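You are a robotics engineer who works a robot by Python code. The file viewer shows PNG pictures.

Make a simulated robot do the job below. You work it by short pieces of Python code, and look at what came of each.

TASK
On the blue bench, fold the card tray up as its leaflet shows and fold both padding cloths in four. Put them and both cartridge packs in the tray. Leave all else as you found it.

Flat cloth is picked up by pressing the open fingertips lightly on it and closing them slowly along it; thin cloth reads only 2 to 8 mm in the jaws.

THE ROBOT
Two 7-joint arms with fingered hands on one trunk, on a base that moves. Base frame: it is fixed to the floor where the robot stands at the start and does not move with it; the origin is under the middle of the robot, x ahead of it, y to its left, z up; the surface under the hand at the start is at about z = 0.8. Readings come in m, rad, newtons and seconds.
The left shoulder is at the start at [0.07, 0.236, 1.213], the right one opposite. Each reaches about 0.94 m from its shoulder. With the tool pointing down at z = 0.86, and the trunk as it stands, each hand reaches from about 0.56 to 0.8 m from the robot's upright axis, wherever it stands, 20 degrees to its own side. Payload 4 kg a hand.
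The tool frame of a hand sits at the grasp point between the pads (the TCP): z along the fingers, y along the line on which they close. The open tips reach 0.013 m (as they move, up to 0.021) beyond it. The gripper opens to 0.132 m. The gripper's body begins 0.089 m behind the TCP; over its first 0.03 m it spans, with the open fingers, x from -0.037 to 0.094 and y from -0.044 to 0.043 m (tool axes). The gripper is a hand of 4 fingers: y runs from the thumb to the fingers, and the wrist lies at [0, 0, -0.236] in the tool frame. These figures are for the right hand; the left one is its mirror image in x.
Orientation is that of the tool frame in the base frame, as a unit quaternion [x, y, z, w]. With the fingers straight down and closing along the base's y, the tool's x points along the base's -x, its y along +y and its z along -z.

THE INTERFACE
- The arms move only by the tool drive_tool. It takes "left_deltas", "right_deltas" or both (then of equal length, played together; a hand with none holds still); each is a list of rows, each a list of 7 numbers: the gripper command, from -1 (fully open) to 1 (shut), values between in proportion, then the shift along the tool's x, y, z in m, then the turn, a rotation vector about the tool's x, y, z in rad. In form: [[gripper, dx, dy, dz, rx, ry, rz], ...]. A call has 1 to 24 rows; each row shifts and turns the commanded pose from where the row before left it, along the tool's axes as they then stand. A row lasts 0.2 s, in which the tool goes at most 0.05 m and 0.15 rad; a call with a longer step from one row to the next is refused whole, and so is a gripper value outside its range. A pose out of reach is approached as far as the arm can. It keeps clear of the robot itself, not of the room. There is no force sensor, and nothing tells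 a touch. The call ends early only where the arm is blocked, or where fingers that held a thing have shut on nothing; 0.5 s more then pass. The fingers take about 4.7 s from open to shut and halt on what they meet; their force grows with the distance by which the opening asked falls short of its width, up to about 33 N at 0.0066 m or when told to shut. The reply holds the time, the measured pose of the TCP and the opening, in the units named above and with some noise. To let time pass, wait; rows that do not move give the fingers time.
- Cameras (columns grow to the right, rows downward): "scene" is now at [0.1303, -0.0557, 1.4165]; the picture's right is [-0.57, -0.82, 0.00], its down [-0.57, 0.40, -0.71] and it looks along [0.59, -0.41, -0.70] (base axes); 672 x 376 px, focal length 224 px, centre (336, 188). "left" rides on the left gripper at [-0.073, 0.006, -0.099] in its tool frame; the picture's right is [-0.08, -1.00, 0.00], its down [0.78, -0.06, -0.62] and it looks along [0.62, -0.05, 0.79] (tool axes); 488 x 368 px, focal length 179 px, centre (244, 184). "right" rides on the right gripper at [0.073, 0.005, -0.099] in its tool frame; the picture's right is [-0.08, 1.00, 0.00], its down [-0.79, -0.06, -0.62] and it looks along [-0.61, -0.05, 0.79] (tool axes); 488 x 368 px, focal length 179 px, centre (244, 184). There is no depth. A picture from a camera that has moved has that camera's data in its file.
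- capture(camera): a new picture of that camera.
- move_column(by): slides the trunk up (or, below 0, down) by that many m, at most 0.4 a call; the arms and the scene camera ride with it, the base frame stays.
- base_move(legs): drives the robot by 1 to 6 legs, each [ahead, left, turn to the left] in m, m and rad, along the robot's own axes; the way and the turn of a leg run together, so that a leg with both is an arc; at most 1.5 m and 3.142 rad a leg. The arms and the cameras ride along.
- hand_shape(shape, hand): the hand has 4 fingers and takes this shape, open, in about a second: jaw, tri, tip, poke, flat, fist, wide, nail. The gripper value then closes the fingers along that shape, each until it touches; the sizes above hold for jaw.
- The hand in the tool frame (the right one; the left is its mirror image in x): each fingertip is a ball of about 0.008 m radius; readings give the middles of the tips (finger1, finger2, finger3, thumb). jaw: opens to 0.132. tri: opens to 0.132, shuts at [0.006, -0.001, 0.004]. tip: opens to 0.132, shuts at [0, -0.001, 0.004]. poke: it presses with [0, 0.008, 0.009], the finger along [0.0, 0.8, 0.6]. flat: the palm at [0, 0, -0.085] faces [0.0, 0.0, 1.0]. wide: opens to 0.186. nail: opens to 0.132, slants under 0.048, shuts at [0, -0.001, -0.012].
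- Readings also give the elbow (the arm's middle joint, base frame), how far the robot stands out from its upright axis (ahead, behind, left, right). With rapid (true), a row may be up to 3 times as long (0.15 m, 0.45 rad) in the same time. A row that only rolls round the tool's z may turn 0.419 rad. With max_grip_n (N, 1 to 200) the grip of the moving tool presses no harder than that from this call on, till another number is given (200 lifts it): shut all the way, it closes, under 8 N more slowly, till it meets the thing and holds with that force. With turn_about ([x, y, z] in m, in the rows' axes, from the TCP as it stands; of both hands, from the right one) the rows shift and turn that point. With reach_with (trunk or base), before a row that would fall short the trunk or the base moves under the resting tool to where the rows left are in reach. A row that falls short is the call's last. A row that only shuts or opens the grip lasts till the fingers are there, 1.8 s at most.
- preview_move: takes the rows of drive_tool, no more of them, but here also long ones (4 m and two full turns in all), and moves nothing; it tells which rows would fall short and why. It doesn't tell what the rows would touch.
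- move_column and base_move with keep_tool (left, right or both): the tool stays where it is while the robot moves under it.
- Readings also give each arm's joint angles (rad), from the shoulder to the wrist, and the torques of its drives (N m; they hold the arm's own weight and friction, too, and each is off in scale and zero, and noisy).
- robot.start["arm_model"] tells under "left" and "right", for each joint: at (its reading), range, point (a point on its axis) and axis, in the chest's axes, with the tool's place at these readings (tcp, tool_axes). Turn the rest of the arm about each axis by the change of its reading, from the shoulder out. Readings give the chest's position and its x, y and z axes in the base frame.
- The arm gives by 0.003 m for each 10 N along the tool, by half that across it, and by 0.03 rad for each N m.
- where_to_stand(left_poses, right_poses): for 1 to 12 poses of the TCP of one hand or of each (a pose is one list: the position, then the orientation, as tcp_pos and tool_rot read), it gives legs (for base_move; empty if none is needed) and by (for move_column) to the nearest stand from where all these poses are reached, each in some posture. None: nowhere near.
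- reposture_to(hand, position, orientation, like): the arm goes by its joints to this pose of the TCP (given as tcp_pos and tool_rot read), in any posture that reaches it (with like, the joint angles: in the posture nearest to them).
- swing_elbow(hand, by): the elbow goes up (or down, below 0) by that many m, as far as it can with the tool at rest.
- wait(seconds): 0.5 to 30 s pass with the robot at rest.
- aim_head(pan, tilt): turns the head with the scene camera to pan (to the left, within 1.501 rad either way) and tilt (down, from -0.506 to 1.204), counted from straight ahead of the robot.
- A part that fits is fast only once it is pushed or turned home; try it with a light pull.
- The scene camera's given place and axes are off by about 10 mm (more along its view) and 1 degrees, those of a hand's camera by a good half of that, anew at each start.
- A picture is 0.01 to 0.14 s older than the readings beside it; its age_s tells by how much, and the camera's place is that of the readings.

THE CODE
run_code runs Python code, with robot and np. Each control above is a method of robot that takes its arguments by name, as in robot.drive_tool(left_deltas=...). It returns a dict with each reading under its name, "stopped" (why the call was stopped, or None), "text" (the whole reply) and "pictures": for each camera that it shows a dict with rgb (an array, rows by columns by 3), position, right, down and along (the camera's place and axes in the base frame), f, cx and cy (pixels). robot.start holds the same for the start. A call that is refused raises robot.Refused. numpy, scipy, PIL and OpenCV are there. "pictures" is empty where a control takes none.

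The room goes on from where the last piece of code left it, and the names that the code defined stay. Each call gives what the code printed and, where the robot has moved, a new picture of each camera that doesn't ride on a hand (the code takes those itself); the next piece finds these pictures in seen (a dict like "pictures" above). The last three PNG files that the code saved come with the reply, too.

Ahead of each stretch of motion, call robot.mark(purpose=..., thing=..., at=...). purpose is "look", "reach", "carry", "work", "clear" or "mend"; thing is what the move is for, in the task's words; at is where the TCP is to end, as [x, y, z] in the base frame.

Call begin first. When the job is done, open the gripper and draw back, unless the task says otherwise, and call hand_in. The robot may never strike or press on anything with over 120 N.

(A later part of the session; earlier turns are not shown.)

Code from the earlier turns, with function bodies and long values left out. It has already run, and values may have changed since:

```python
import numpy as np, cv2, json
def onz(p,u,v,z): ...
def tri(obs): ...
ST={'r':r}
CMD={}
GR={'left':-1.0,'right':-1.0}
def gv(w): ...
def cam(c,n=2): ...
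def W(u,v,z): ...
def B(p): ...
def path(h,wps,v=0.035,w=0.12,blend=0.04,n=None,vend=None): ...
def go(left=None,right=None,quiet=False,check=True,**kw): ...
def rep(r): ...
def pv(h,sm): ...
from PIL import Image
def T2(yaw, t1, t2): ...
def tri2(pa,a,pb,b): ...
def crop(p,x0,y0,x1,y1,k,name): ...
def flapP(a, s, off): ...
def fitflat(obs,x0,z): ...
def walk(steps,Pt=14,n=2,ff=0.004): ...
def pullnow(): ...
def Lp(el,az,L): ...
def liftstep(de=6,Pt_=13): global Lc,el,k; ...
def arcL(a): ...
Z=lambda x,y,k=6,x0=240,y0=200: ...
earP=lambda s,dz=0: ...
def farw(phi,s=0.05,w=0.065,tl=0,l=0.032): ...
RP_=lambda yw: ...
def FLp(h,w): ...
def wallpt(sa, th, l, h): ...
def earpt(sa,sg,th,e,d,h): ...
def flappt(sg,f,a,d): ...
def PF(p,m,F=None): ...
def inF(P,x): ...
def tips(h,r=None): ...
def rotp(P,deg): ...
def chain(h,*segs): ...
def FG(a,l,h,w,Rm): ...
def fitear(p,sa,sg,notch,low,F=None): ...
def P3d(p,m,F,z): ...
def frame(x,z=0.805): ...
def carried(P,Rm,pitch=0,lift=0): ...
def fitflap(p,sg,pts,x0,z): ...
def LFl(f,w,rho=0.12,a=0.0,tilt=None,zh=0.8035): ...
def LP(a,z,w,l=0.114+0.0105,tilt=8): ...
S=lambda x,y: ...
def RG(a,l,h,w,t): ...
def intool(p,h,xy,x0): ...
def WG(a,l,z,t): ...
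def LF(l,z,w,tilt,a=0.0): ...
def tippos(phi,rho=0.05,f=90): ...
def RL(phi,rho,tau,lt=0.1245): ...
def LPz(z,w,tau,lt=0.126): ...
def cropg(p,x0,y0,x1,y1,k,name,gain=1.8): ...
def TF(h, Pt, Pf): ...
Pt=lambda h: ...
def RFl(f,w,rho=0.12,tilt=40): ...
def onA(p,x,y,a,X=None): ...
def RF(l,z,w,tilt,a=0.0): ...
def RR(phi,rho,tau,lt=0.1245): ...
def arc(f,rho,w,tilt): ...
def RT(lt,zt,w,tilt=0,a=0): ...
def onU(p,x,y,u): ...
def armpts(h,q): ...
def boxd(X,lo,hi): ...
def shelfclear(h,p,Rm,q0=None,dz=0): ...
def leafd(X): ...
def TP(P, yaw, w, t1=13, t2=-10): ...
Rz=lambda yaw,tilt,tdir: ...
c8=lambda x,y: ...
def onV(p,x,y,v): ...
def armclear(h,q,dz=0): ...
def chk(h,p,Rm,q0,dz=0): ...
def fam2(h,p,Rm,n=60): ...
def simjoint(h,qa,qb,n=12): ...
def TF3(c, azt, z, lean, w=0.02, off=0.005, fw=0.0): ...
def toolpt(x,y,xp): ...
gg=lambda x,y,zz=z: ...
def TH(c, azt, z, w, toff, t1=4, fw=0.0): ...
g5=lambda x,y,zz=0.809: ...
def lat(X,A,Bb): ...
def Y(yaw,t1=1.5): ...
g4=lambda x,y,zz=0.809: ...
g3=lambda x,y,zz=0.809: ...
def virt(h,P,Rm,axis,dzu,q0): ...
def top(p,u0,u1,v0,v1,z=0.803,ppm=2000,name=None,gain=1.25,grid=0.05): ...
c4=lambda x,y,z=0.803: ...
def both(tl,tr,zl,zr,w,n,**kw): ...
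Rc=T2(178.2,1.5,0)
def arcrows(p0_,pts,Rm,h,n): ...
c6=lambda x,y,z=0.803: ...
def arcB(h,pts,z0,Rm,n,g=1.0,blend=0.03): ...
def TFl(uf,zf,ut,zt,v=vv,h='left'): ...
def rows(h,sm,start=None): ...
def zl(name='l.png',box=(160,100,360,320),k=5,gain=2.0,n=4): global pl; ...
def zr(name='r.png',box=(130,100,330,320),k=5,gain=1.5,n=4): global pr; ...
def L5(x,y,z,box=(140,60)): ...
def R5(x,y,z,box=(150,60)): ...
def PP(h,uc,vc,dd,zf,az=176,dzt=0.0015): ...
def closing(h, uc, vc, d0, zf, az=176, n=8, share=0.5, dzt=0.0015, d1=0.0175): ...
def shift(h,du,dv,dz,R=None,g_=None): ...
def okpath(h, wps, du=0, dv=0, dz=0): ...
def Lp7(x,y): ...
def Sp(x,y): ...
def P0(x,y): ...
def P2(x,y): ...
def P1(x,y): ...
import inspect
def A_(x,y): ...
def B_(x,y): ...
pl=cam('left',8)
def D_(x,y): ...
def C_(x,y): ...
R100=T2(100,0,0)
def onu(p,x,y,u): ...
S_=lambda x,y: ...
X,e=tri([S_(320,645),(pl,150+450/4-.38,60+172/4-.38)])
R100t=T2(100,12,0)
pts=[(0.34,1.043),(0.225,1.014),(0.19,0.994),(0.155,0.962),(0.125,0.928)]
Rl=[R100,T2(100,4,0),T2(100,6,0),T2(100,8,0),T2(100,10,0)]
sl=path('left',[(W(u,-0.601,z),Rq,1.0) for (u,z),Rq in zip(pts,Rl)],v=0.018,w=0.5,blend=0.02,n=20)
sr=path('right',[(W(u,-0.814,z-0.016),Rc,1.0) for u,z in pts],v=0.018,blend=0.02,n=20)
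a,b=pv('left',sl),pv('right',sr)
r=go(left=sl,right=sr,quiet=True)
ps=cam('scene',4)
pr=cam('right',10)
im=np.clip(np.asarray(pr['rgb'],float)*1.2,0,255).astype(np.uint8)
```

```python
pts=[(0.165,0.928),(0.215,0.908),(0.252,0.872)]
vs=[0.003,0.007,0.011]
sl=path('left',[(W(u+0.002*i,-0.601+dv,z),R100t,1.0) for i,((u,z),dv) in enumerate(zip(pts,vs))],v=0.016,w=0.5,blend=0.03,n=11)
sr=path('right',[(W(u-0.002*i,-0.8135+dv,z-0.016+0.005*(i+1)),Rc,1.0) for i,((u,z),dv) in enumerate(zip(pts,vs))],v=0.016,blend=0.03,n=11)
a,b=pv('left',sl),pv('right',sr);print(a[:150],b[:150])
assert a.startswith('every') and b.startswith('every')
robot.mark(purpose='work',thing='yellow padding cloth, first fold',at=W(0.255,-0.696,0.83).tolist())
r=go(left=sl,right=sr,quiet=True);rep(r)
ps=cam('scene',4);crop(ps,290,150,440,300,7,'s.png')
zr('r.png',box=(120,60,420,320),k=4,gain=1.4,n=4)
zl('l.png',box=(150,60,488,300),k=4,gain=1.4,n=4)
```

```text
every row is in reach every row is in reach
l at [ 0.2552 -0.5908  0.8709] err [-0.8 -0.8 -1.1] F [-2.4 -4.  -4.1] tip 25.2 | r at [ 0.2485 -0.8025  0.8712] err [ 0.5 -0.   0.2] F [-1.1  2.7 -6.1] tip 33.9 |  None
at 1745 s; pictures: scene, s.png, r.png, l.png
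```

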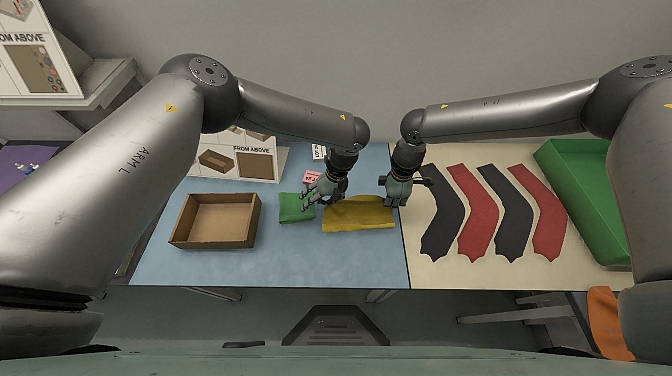

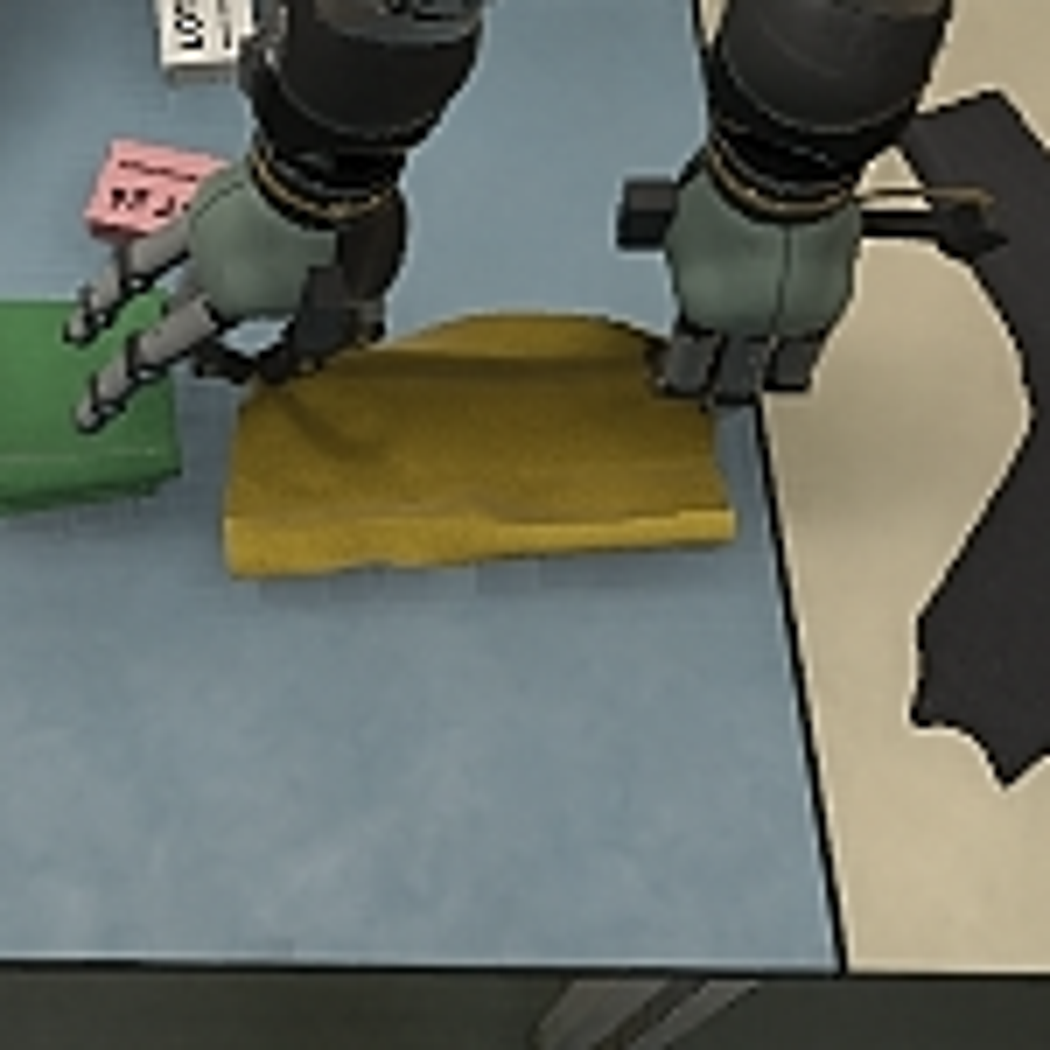

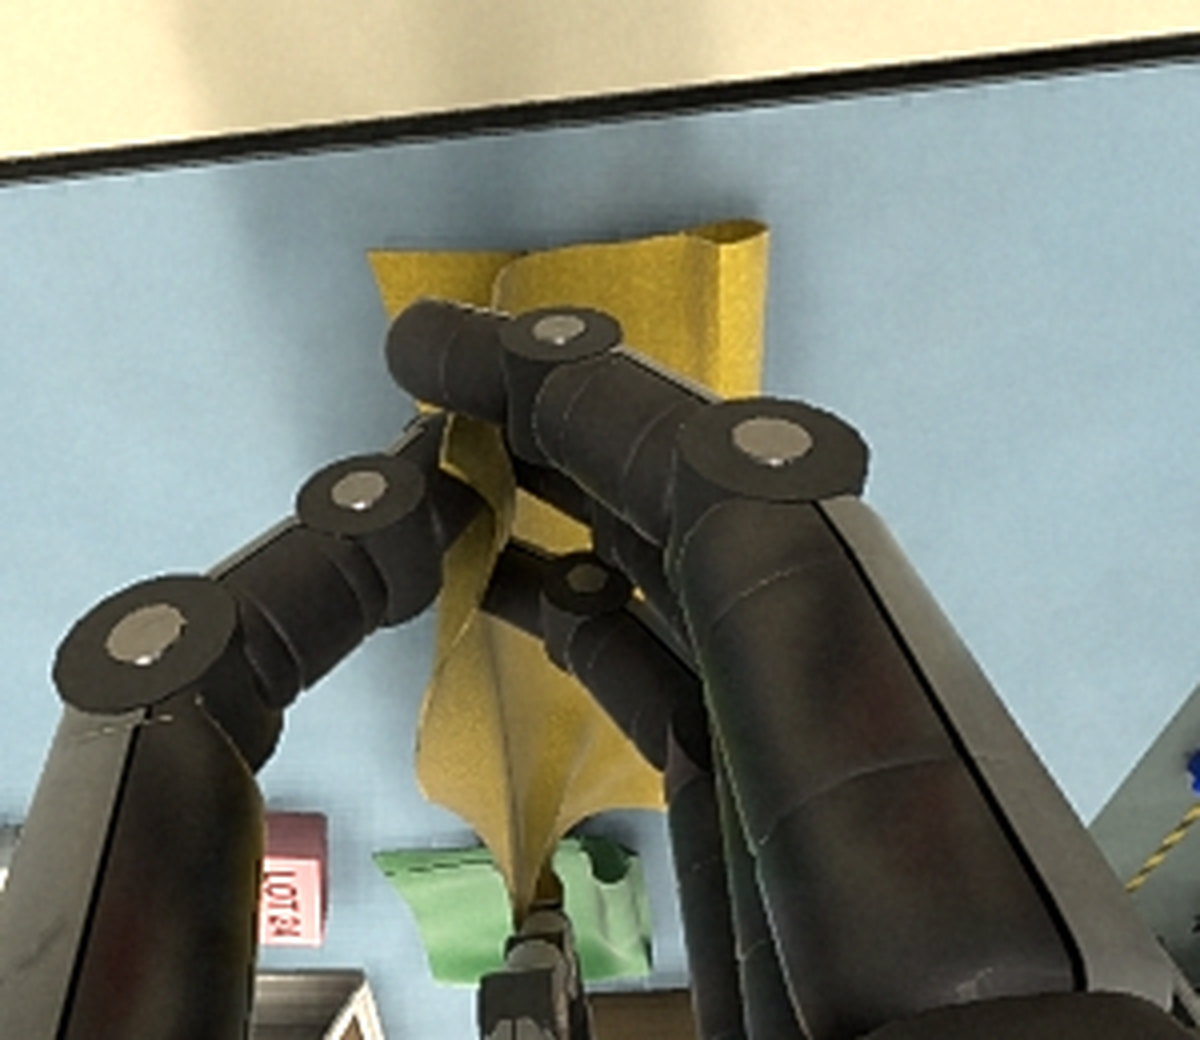

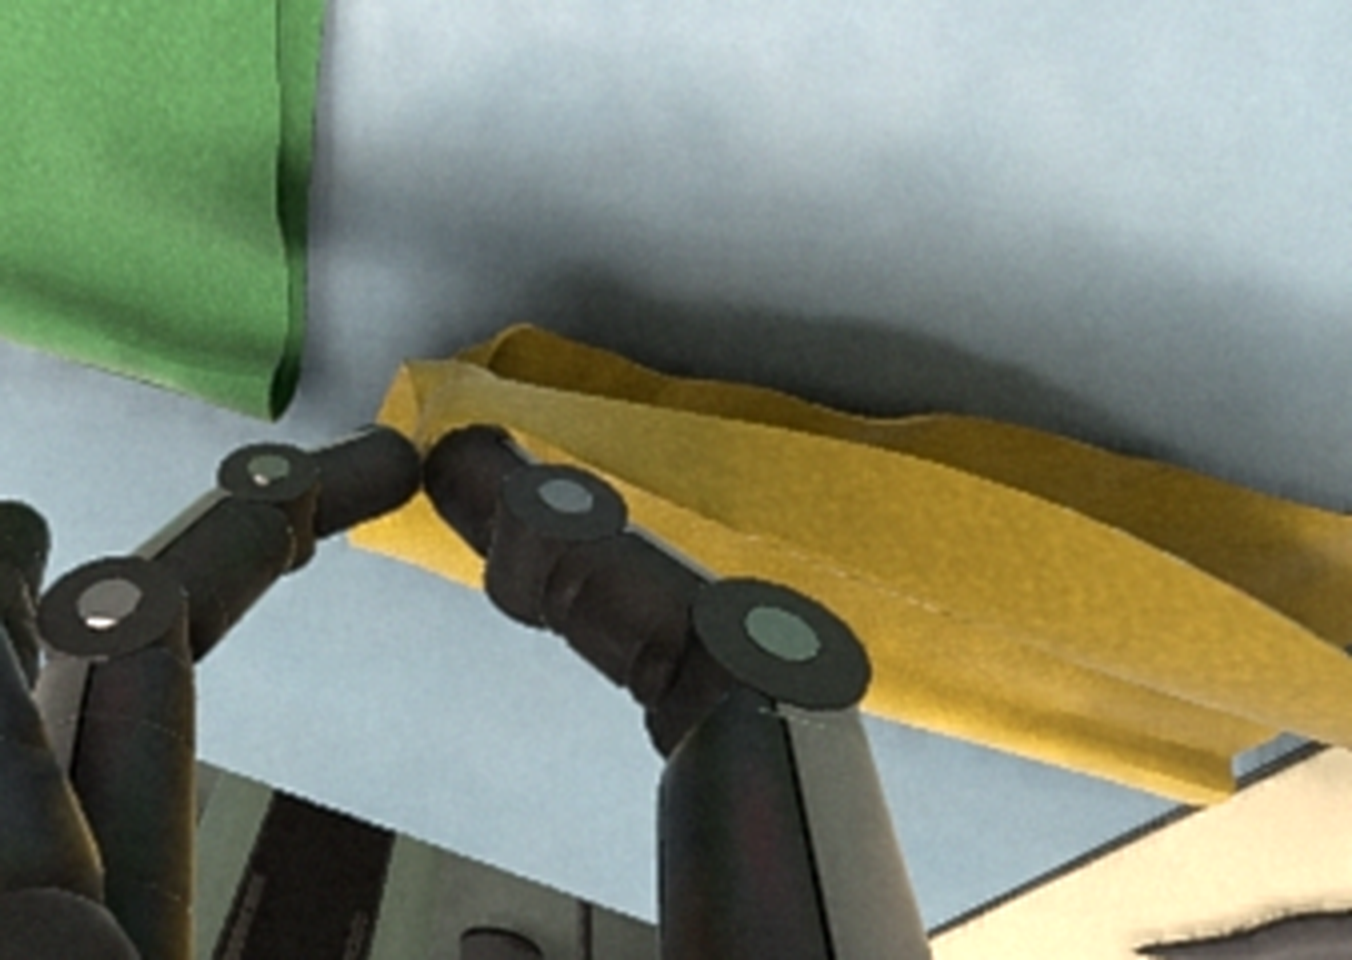

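```python
for (x,y,z) in [(368,250,0.804),(770,230,0.81),(525,255,0.807),(495,290,0.82),(690,233,0.807),(440,462,0.88)]:
    print((x,y),np.round(B(onz(pr,120+x/4-.38,60+y/4-.38,z)),3))
for (x,y,z) in [(230,575,0.808),(480,558,0.808),(735,540,0.808)]:
    print('s',np.round(B(onz(ps,290+x/7-.43,150+y/7-.43,z)),3))
for (x,y,z) in [(525,323,0.812),(680,378,0.805),(900,422,0.805),(1130,458,0.805),(1350,515,0.805),(350,545,0.812),(1230,800,0.812),(405,362,0.845)]:
    print('l',(x,y),np.round(B(onz(pl,150+x/4-.38,60+y/4-.38,z)),3))
pl=cam('left',10)
im=np.clip(np.asarray(pl['rgb'],float)*1.7,0,255).astype(np.uint8)
Image.fromarray(im[120:210,220:340]).resize((120*10,90*10),Image.LANCZOS).save('l.png')
```

```text
(368, 250) [ 0.275 -0.821  0.804]
(770, 230) [ 0.186 -0.816  0.81 ]
(525, 255) [ 0.24  -0.816  0.807]
(495, 290) [ 0.247 -0.814  0.82 ]
(690, 233) [ 0.203 -0.817  0.807]
(440, 462) [ 0.256 -0.814  0.88 ]
s [ 0.174 -0.576  0.808]
s [ 0.184 -0.696  0.808]
s [ 0.194 -0.821  0.808]
l (525, 323) [ 0.266 -0.603  0.812]
l (680, 378) [ 0.262 -0.643  0.805]
l (900, 422) [ 0.268 -0.692  0.805]
l (1130, 458) [ 0.276 -0.738  0.805]
l (1350, 515) [ 0.279 -0.783  0.805]
l (350, 545) [ 0.183 -0.578  0.812]
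l (1230, 800) [ 0.198 -0.831  0.812]
l (405, 362) [ 0.265 -0.582  0.845]
at 1745 s; pictures: l.png
```

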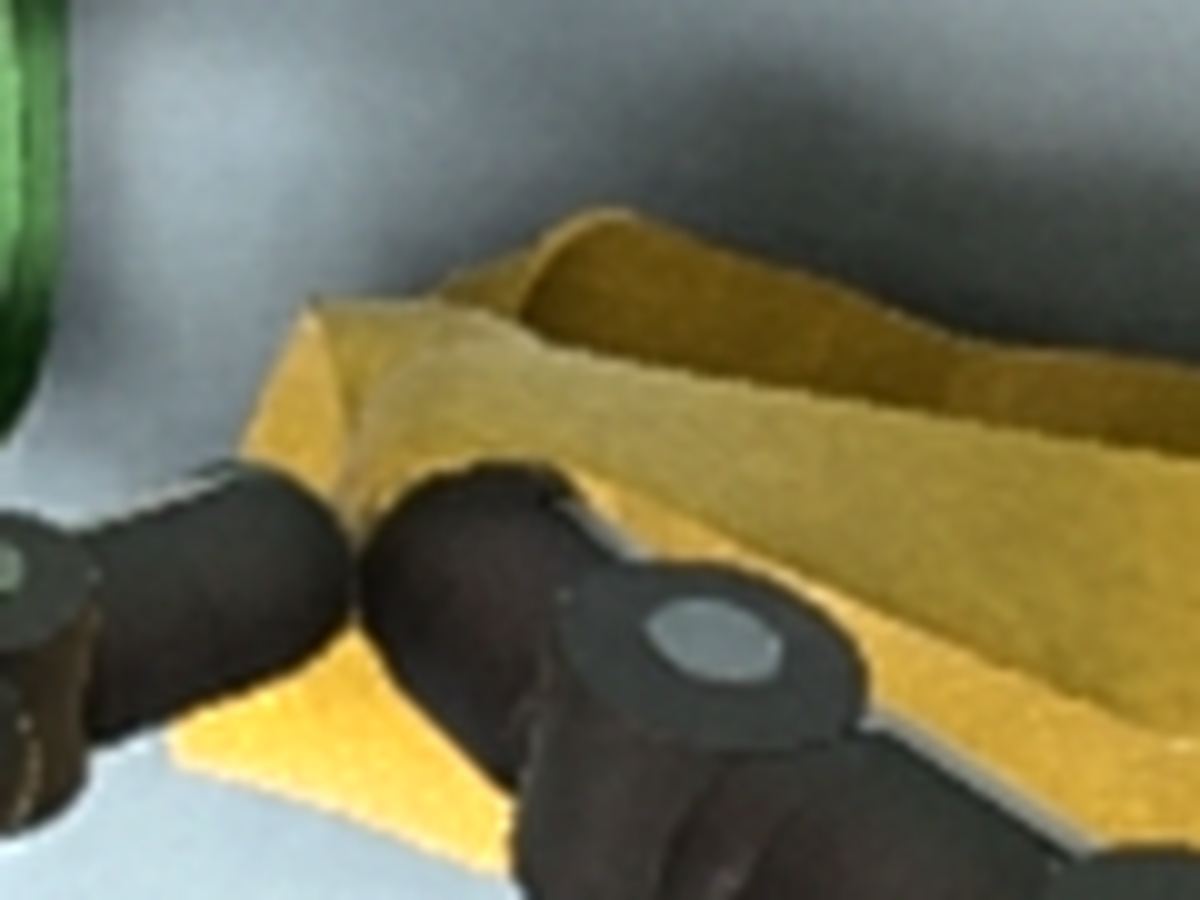

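```python
pr_=[(0.19,0.927),(0.143,0.899),(0.17,0.893),(0.232,0.838)]
pl_=[(0.182,0.943),(0.132,0.915),(0.159,0.909),(0.232,0.843)]
def seg(h,pts,v,Rq,ns):
    out=[];p0=B(CMD[h][0])
    for (u,z),n in zip(pts,ns):
        p1=np.array([u,v,z])
        for t in np.linspace(0,1,n+1)[1:]: out.append((W(*(p0+(p1-p0)*t)),Rq,1.0))
        p0=p1
    return out
ns=[6,5,3,9]
sl=seg('left',pl_,-0.590,R100t,ns);sr=seg('right',pr_,-0.8025,Rc,ns)
a,b=pv('left',sl),pv('right',sr);print(a[:150],b[:150])
assert a.startswith('every') and b.startswith('every')
robot.mark(purpose='mend',thing='yellow padding cloth, even the first fold',at=W(0.232,-0.696,0.84).tolist())
r=go(left=sl,right=sr,quiet=True);rep(r)
ps=cam('scene',4);crop(ps,290,150,440,300,7,'s.png')
zr('r.png',box=(120,60,420,320),k=4,gain=1.4,n=4)
zl('l.png',box=(150,60,488,300),k=4,gain=1.4,n=4)
```

```text
every row is in reach every row is in reach
l at [ 0.2317 -0.5906  0.842 ] err [-0.3 -0.6 -1. ] F [-2.1 -3.9 -4.8] tip 25.2 | r at [ 0.2326 -0.8029  0.8384] err [ 0.6 -0.4  0.4] F [-0.8  2.3 -3.4] tip 33.9 |  None
at 1750 s; pictures: scene, s.png, r.png, l.png
```

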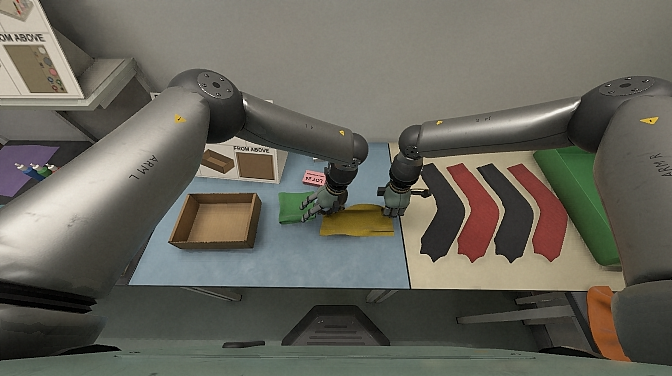

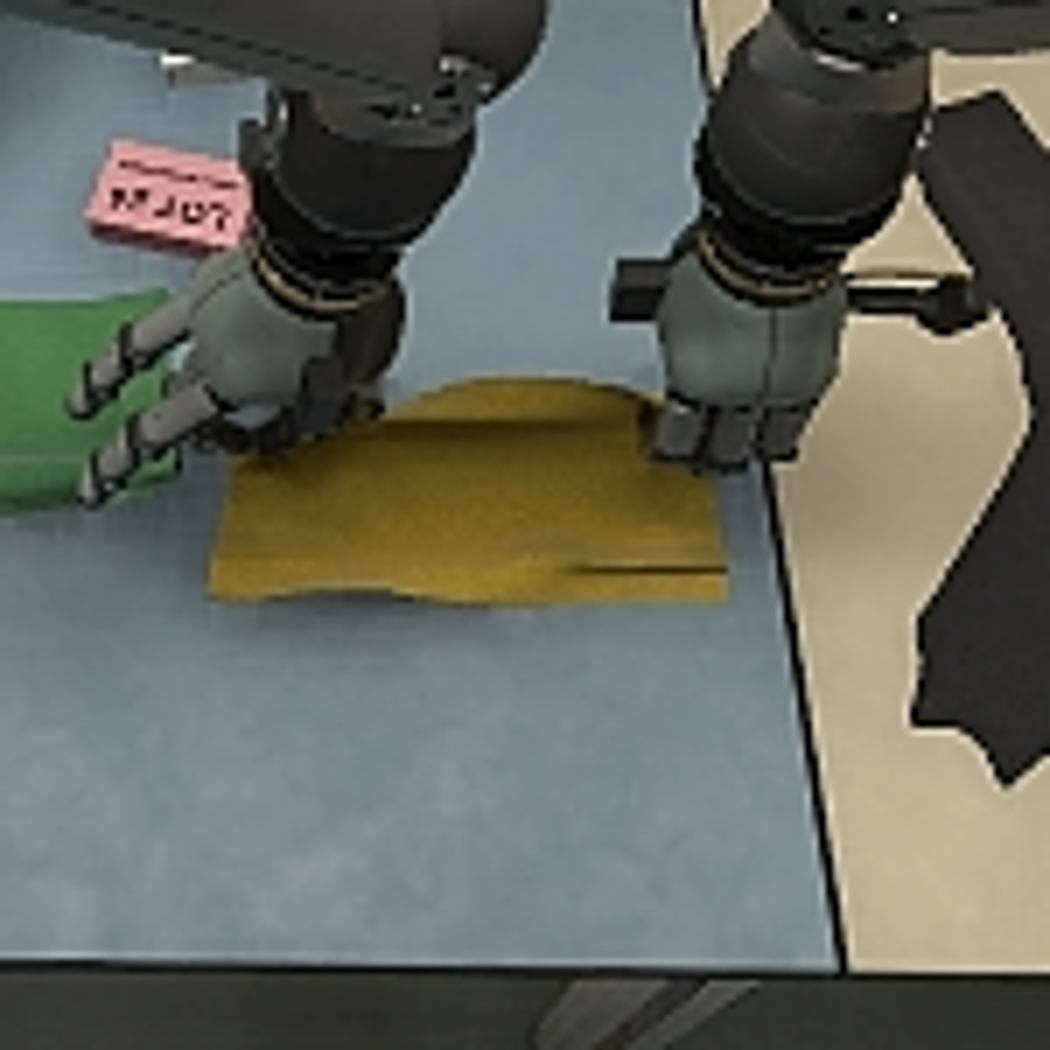

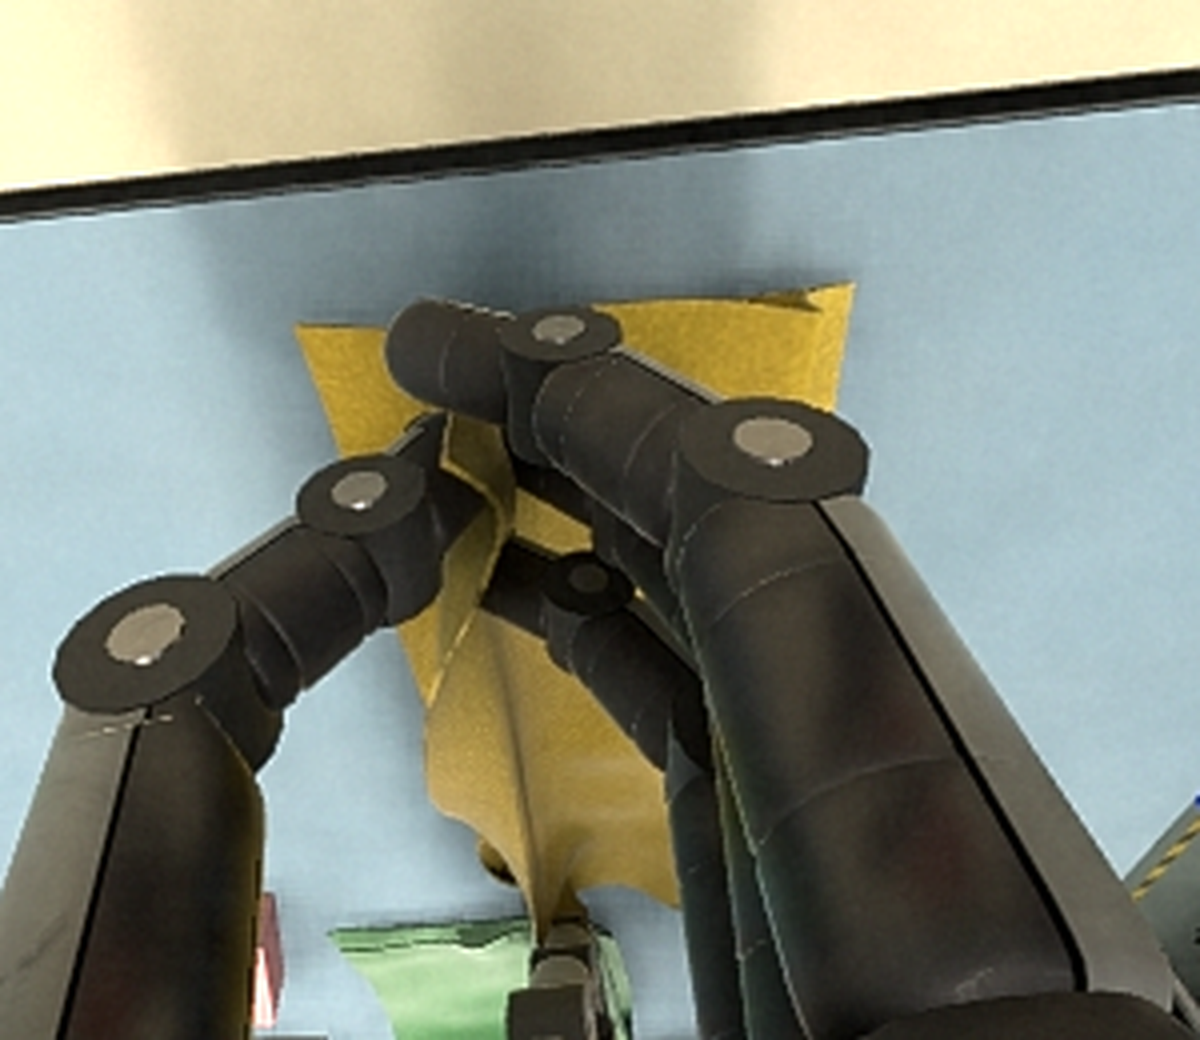

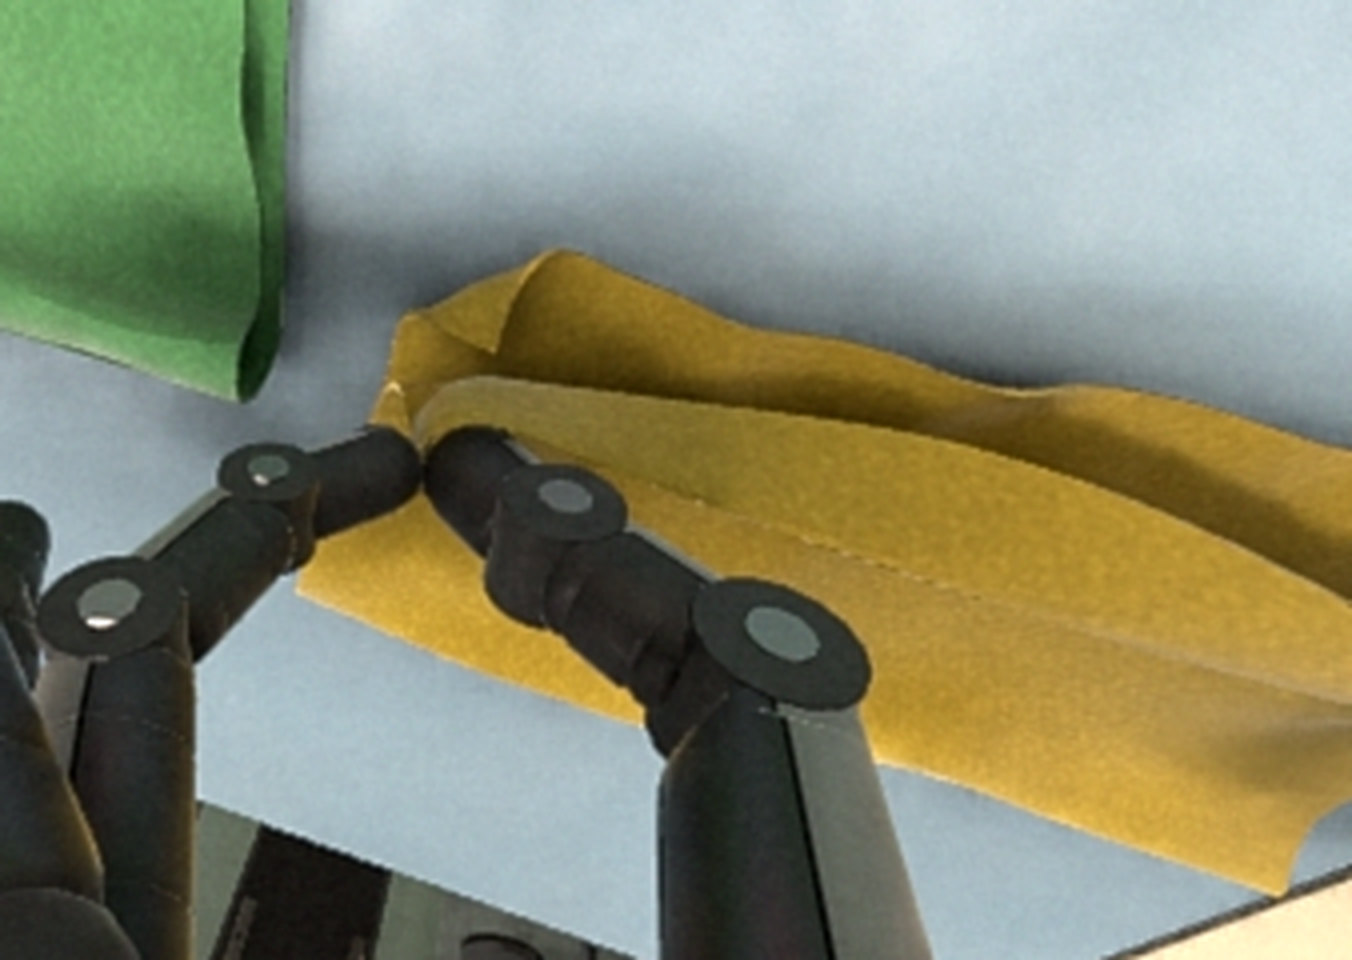

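```python
for (x,y,z) in [(297,323,0.804),(856,283,0.806),(810,292,0.808),(818,308,0.812),(750,300,0.808),(440,462,0.848)]:
    print((x,y),np.round(B(onz(pr,120+x/4-.38,60+y/4-.38,z)),3))
for (x,y,z) in [(208,598,0.808),(480,603,0.808),(728,602,0.808)]:
    print('s',np.round(B(onz(ps,290+x/7-.43,150+y/7-.43,z)),3))
for (x,y,z) in [(560,250,0.812),(405,318,0.81),(495,352,0.818),(740,325,0.805),(1040,392,0.805),(1350,450,0.805),(297,592,0.812),(1280,895,0.812),(395,383,0.82),(900,435,0.845)]:
    print('l',(x,y),np.round(B(onz(pl,150+x/4-.38,60+y/4-.38,z)),3))
zr('r.png',box=(270,110,350,180),k=12,gain=1.4,n=10)
```

```text
(297, 323) [ 0.27  -0.82   0.804]
(856, 283) [ 0.163 -0.816  0.806]
(810, 292) [ 0.172 -0.816  0.808]
(818, 308) [ 0.172 -0.815  0.812]
(750, 300) [ 0.183 -0.816  0.808]
(440, 462) [ 0.24  -0.815  0.848]
s [ 0.162 -0.566  0.808]
s [ 0.161 -0.695  0.808]
s [ 0.163 -0.813  0.808]
l (560, 250) [ 0.269 -0.601  0.812]
l (405, 318) [ 0.247 -0.578  0.81 ]
l (495, 352) [ 0.25  -0.597  0.818]
l (740, 325) [ 0.264 -0.638  0.805]
l (1040, 392) [ 0.269 -0.69   0.805]
l (1350, 450) [ 0.275 -0.738  0.805]
l (297, 592) [ 0.164 -0.57   0.812]
l (1280, 895) [ 0.175 -0.822  0.812]
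l (395, 383) [ 0.238 -0.581  0.82 ]
l (900, 435) [ 0.269 -0.65   0.845]
at 1750 s; pictures: r.png
```

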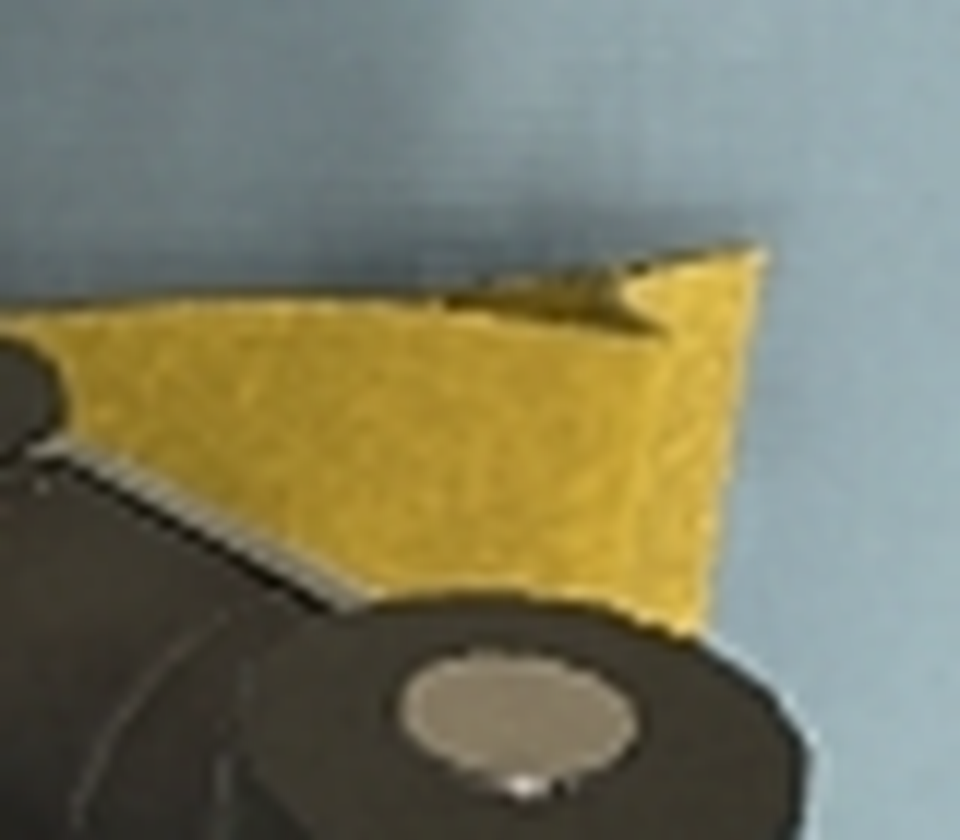

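```python
robot.mark(purpose='work',thing='yellow padding cloth, set the corners down',at=W(0.255,-0.696,0.827).tolist())
sl=[(W(0.237,-0.590,0.833),R100t,1.0),(W(0.243,-0.5895,0.826),R100t,1.0),(W(0.252,-0.589,0.8245),R100t,1.0),(W(0.261,-0.588,0.8245),R100t,1.0)]
sr=[(W(0.237,-0.802,0.835),Rc,1.0),(W(0.241,-0.8015,0.832),Rc,1.0),(W(0.245,-0.801,0.830),Rc,1.0),(W(0.247,-0.8005,0.829),Rc,1.0)]
r=go(left=sl,right=sr,quiet=True);rep(r)
robot.mark(purpose='clear',thing='yellow padding cloth',at=W(0.28,-0.696,0.88).tolist())
ws=[0.006,0.012,0.018,0.025,0.032,0.04]
sl=[(W(0.261,-0.588,0.8245+0.0008*i),R100t,gv(w+0.005)) for i,w in enumerate(ws)]+[(W(0.262,-0.588,0.84),R100t,gv(0.047)),(W(0.262,-0.588,0.86),R100t,gv(0.05)),(W(0.262,-0.588,0.88),R100t,gv(0.05))]
sr=[(W(0.247+w*0.6,-0.8005,0.829+0.0008*i),Rc,gv(w)) for i,w in enumerate(ws)]+[(W(0.281,-0.8005,0.842),Rc,gv(0.045)),(W(0.288,-0.805,0.86),Rc,gv(0.05)),(W(0.29,-0.812,0.88),Rc,gv(0.05))]
r=go(left=sl,right=sr,quiet=True);rep(r)
ps=cam('scene',4);crop(ps,290,150,440,300,7,'s.png')
zr('r.png',box=(120,60,420,320),k=4,gain=1.4,n=4)
zl('l.png',box=(150,60,488,300),k=4,gain=1.4,n=4)
```

```text
l at [ 0.2607 -0.5887  0.8239] err [-0.3 -0.7 -0.6] F [-2.  -3.6 -5. ] tip 25.2 | r at [ 0.2476 -0.801   0.8296] err [ 0.6 -0.5  0.6] F [-0.8  2.7 -5.7] tip 33.9 |  None
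l at [ 0.2611 -0.5879  0.8798] err [-0.9  0.1 -0.2] F [-1.7 -2.2 -5. ] tip 11.8 | r at [ 0.2898 -0.813   0.8813] err [-0.2 -1.   1.3] F [-0.8  1.  -5.9] tip 3.2 |  None
at 1753 s; pictures: scene, s.png, r.png, l.png
```

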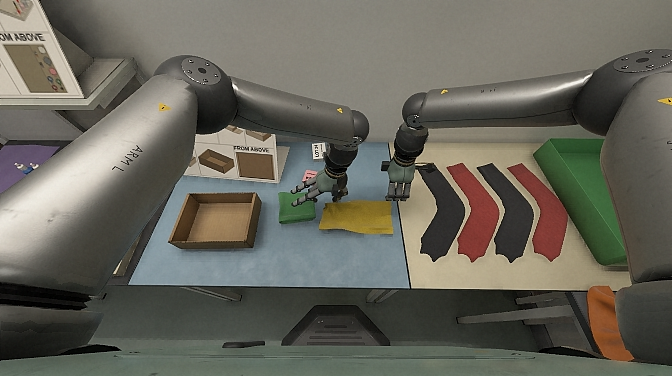

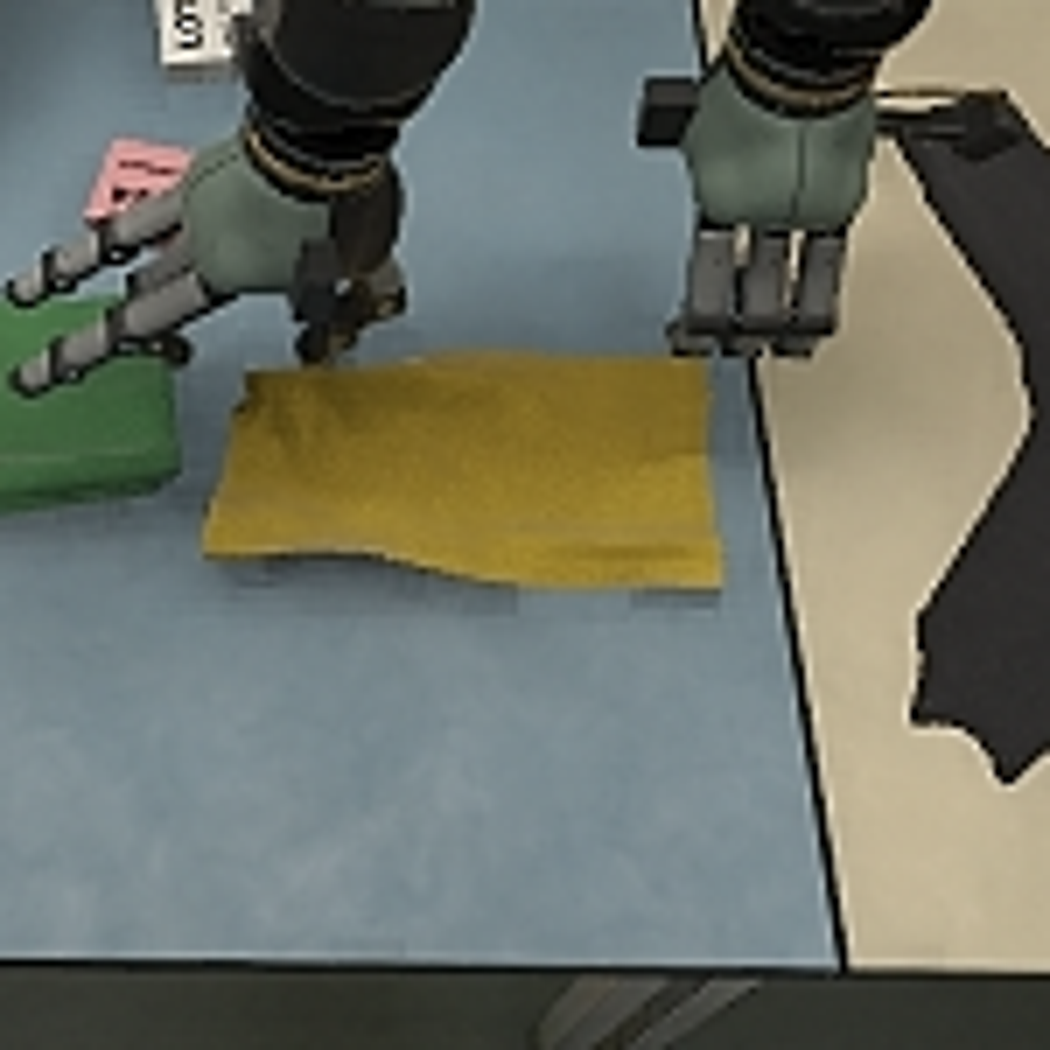

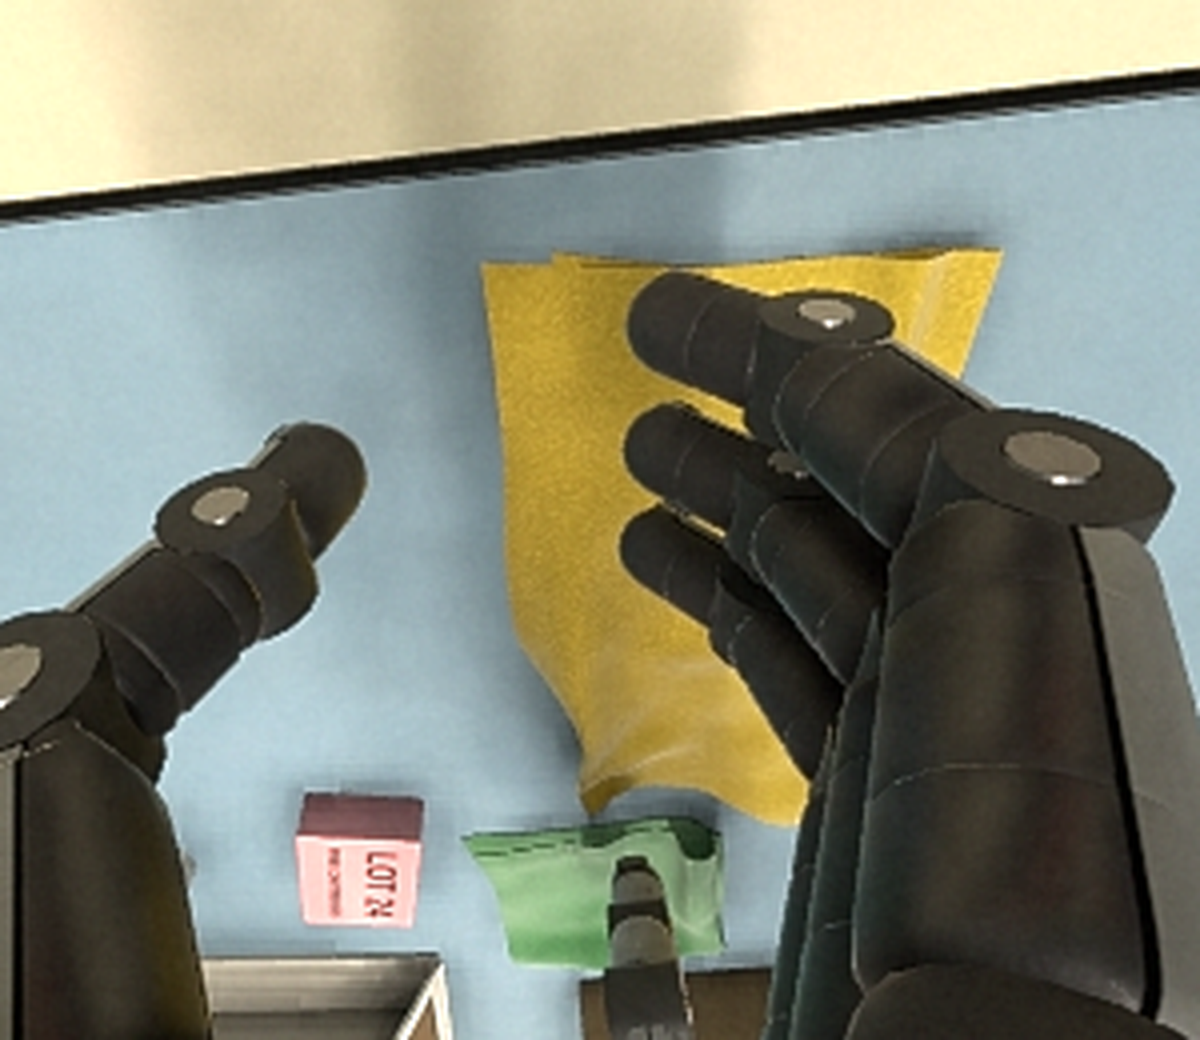

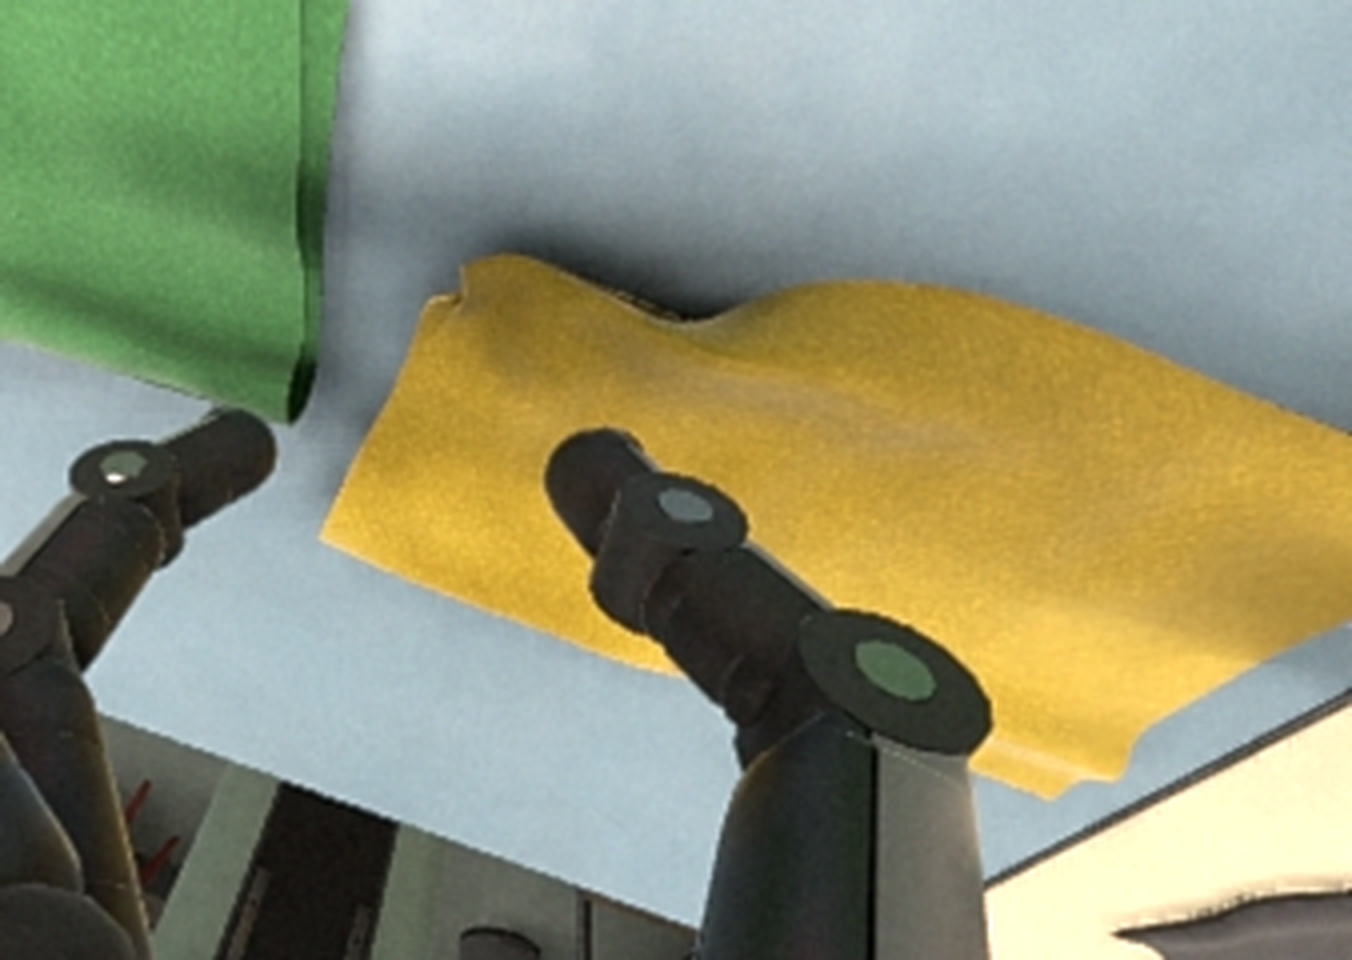

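```python
ps=cam('scene',10)
a=top(ps,0.12,0.36,-0.86,-0.52,z=0.808,ppm=3000,name='s.png')
pr=cam('right',8);pl=cam('left',8)
top(pr,0.12,0.36,-0.86,-0.52,z=0.807,ppm=3000,name='r.png');top(pl,0.12,0.36,-0.86,-0.52,z=0.808,ppm=3000,name='l.png');
```

```text
at 1753 s; pictures: s.png, r.png, l.png
```

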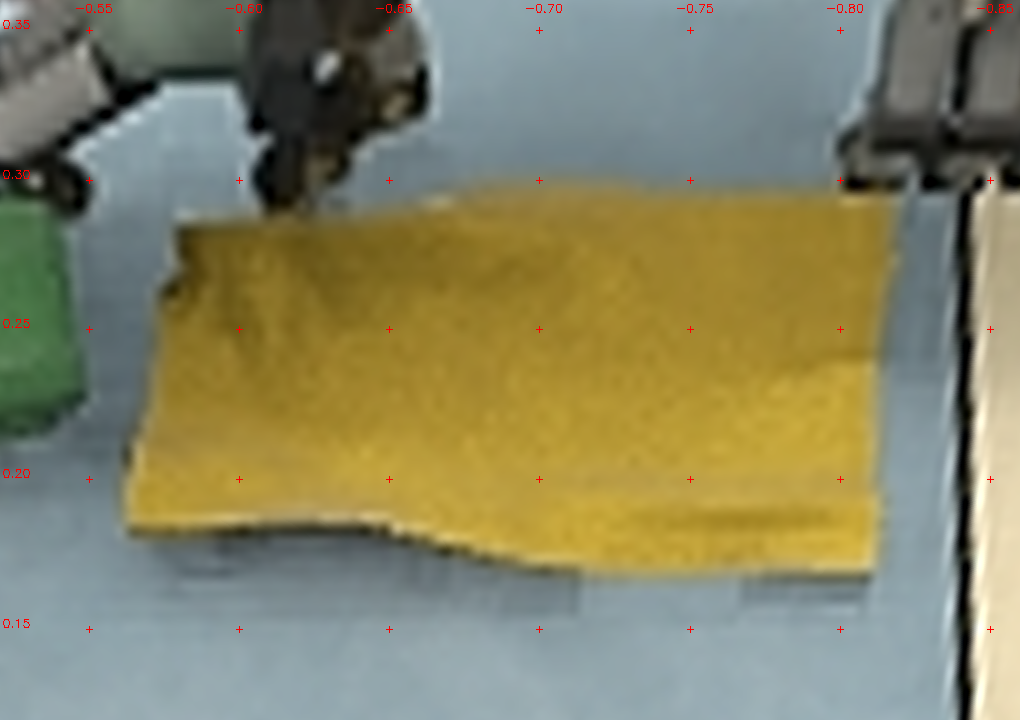

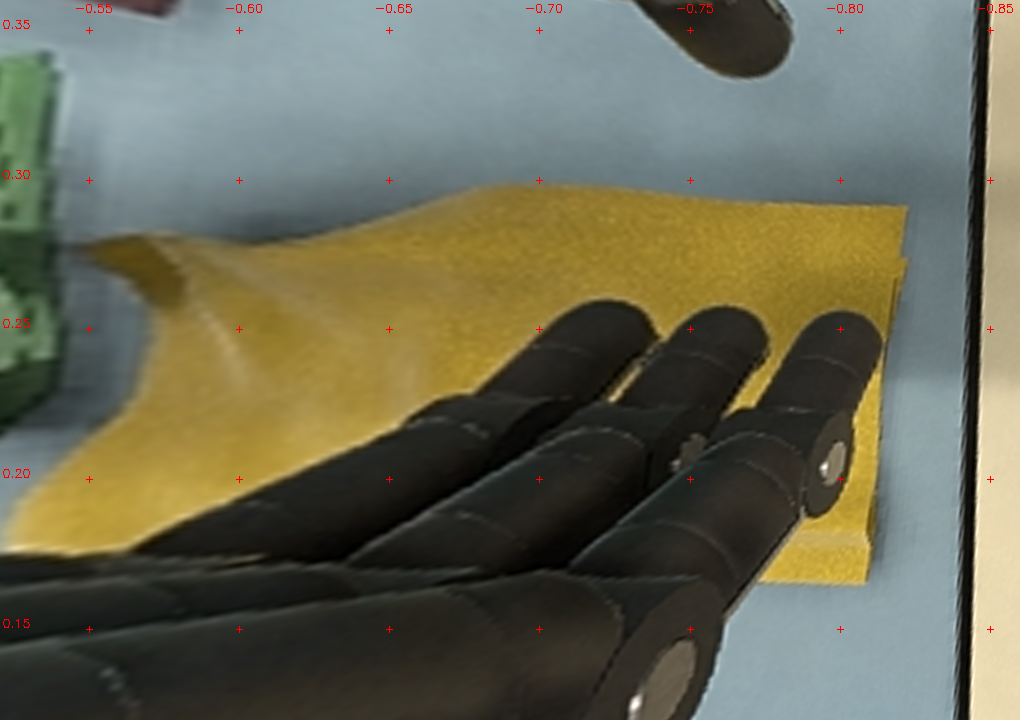

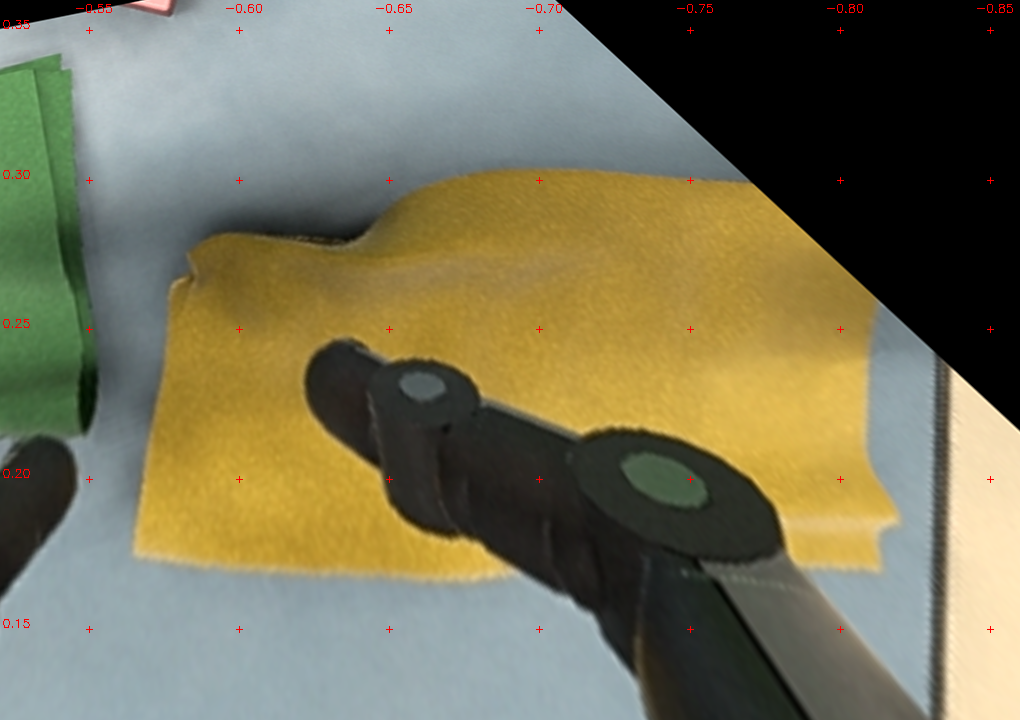

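```python
robot.mark(purpose='reach',thing='yellow padding cloth, second fold',at=W(0.231,-0.70,0.83).tolist())
r=robot.hand_shape(shape='jaw',hand='left');ST['r']=r;GR['left']=-1.0
print(r['left_gripper_width'],r['stopped'])
uc,vc=0.231,-0.700
p1,R1,g1=PP('left',uc,vc,0.062,0.85,az=270)
sl=path('left',[(W(0.25,-0.63,0.895),T2(180,4,0),gv(0.085)),(p1+np.array([0,0,0.025]),T2(258,1.5,0),gv(0.052)),(p1,R1,g1)],v=0.03,w=0.135,blend=0.03,n=None)
print(len(sl))
sr=path('right',[(W(0.27,-0.86,0.95),Rc,gv(0.05)),(W(0.20,-0.98,1.02),Rc,gv(0.05))],v=0.02,n=12)
sr=sr+[sr[-1]]*(len(sl)-len(sr))
a,b=pv('left',sl[:24]),pv('right',sr[:24]);print(a[:150],b[:150])
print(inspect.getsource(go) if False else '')
```

```text
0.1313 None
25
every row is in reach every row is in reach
at 1754 s; pictures: scene
```

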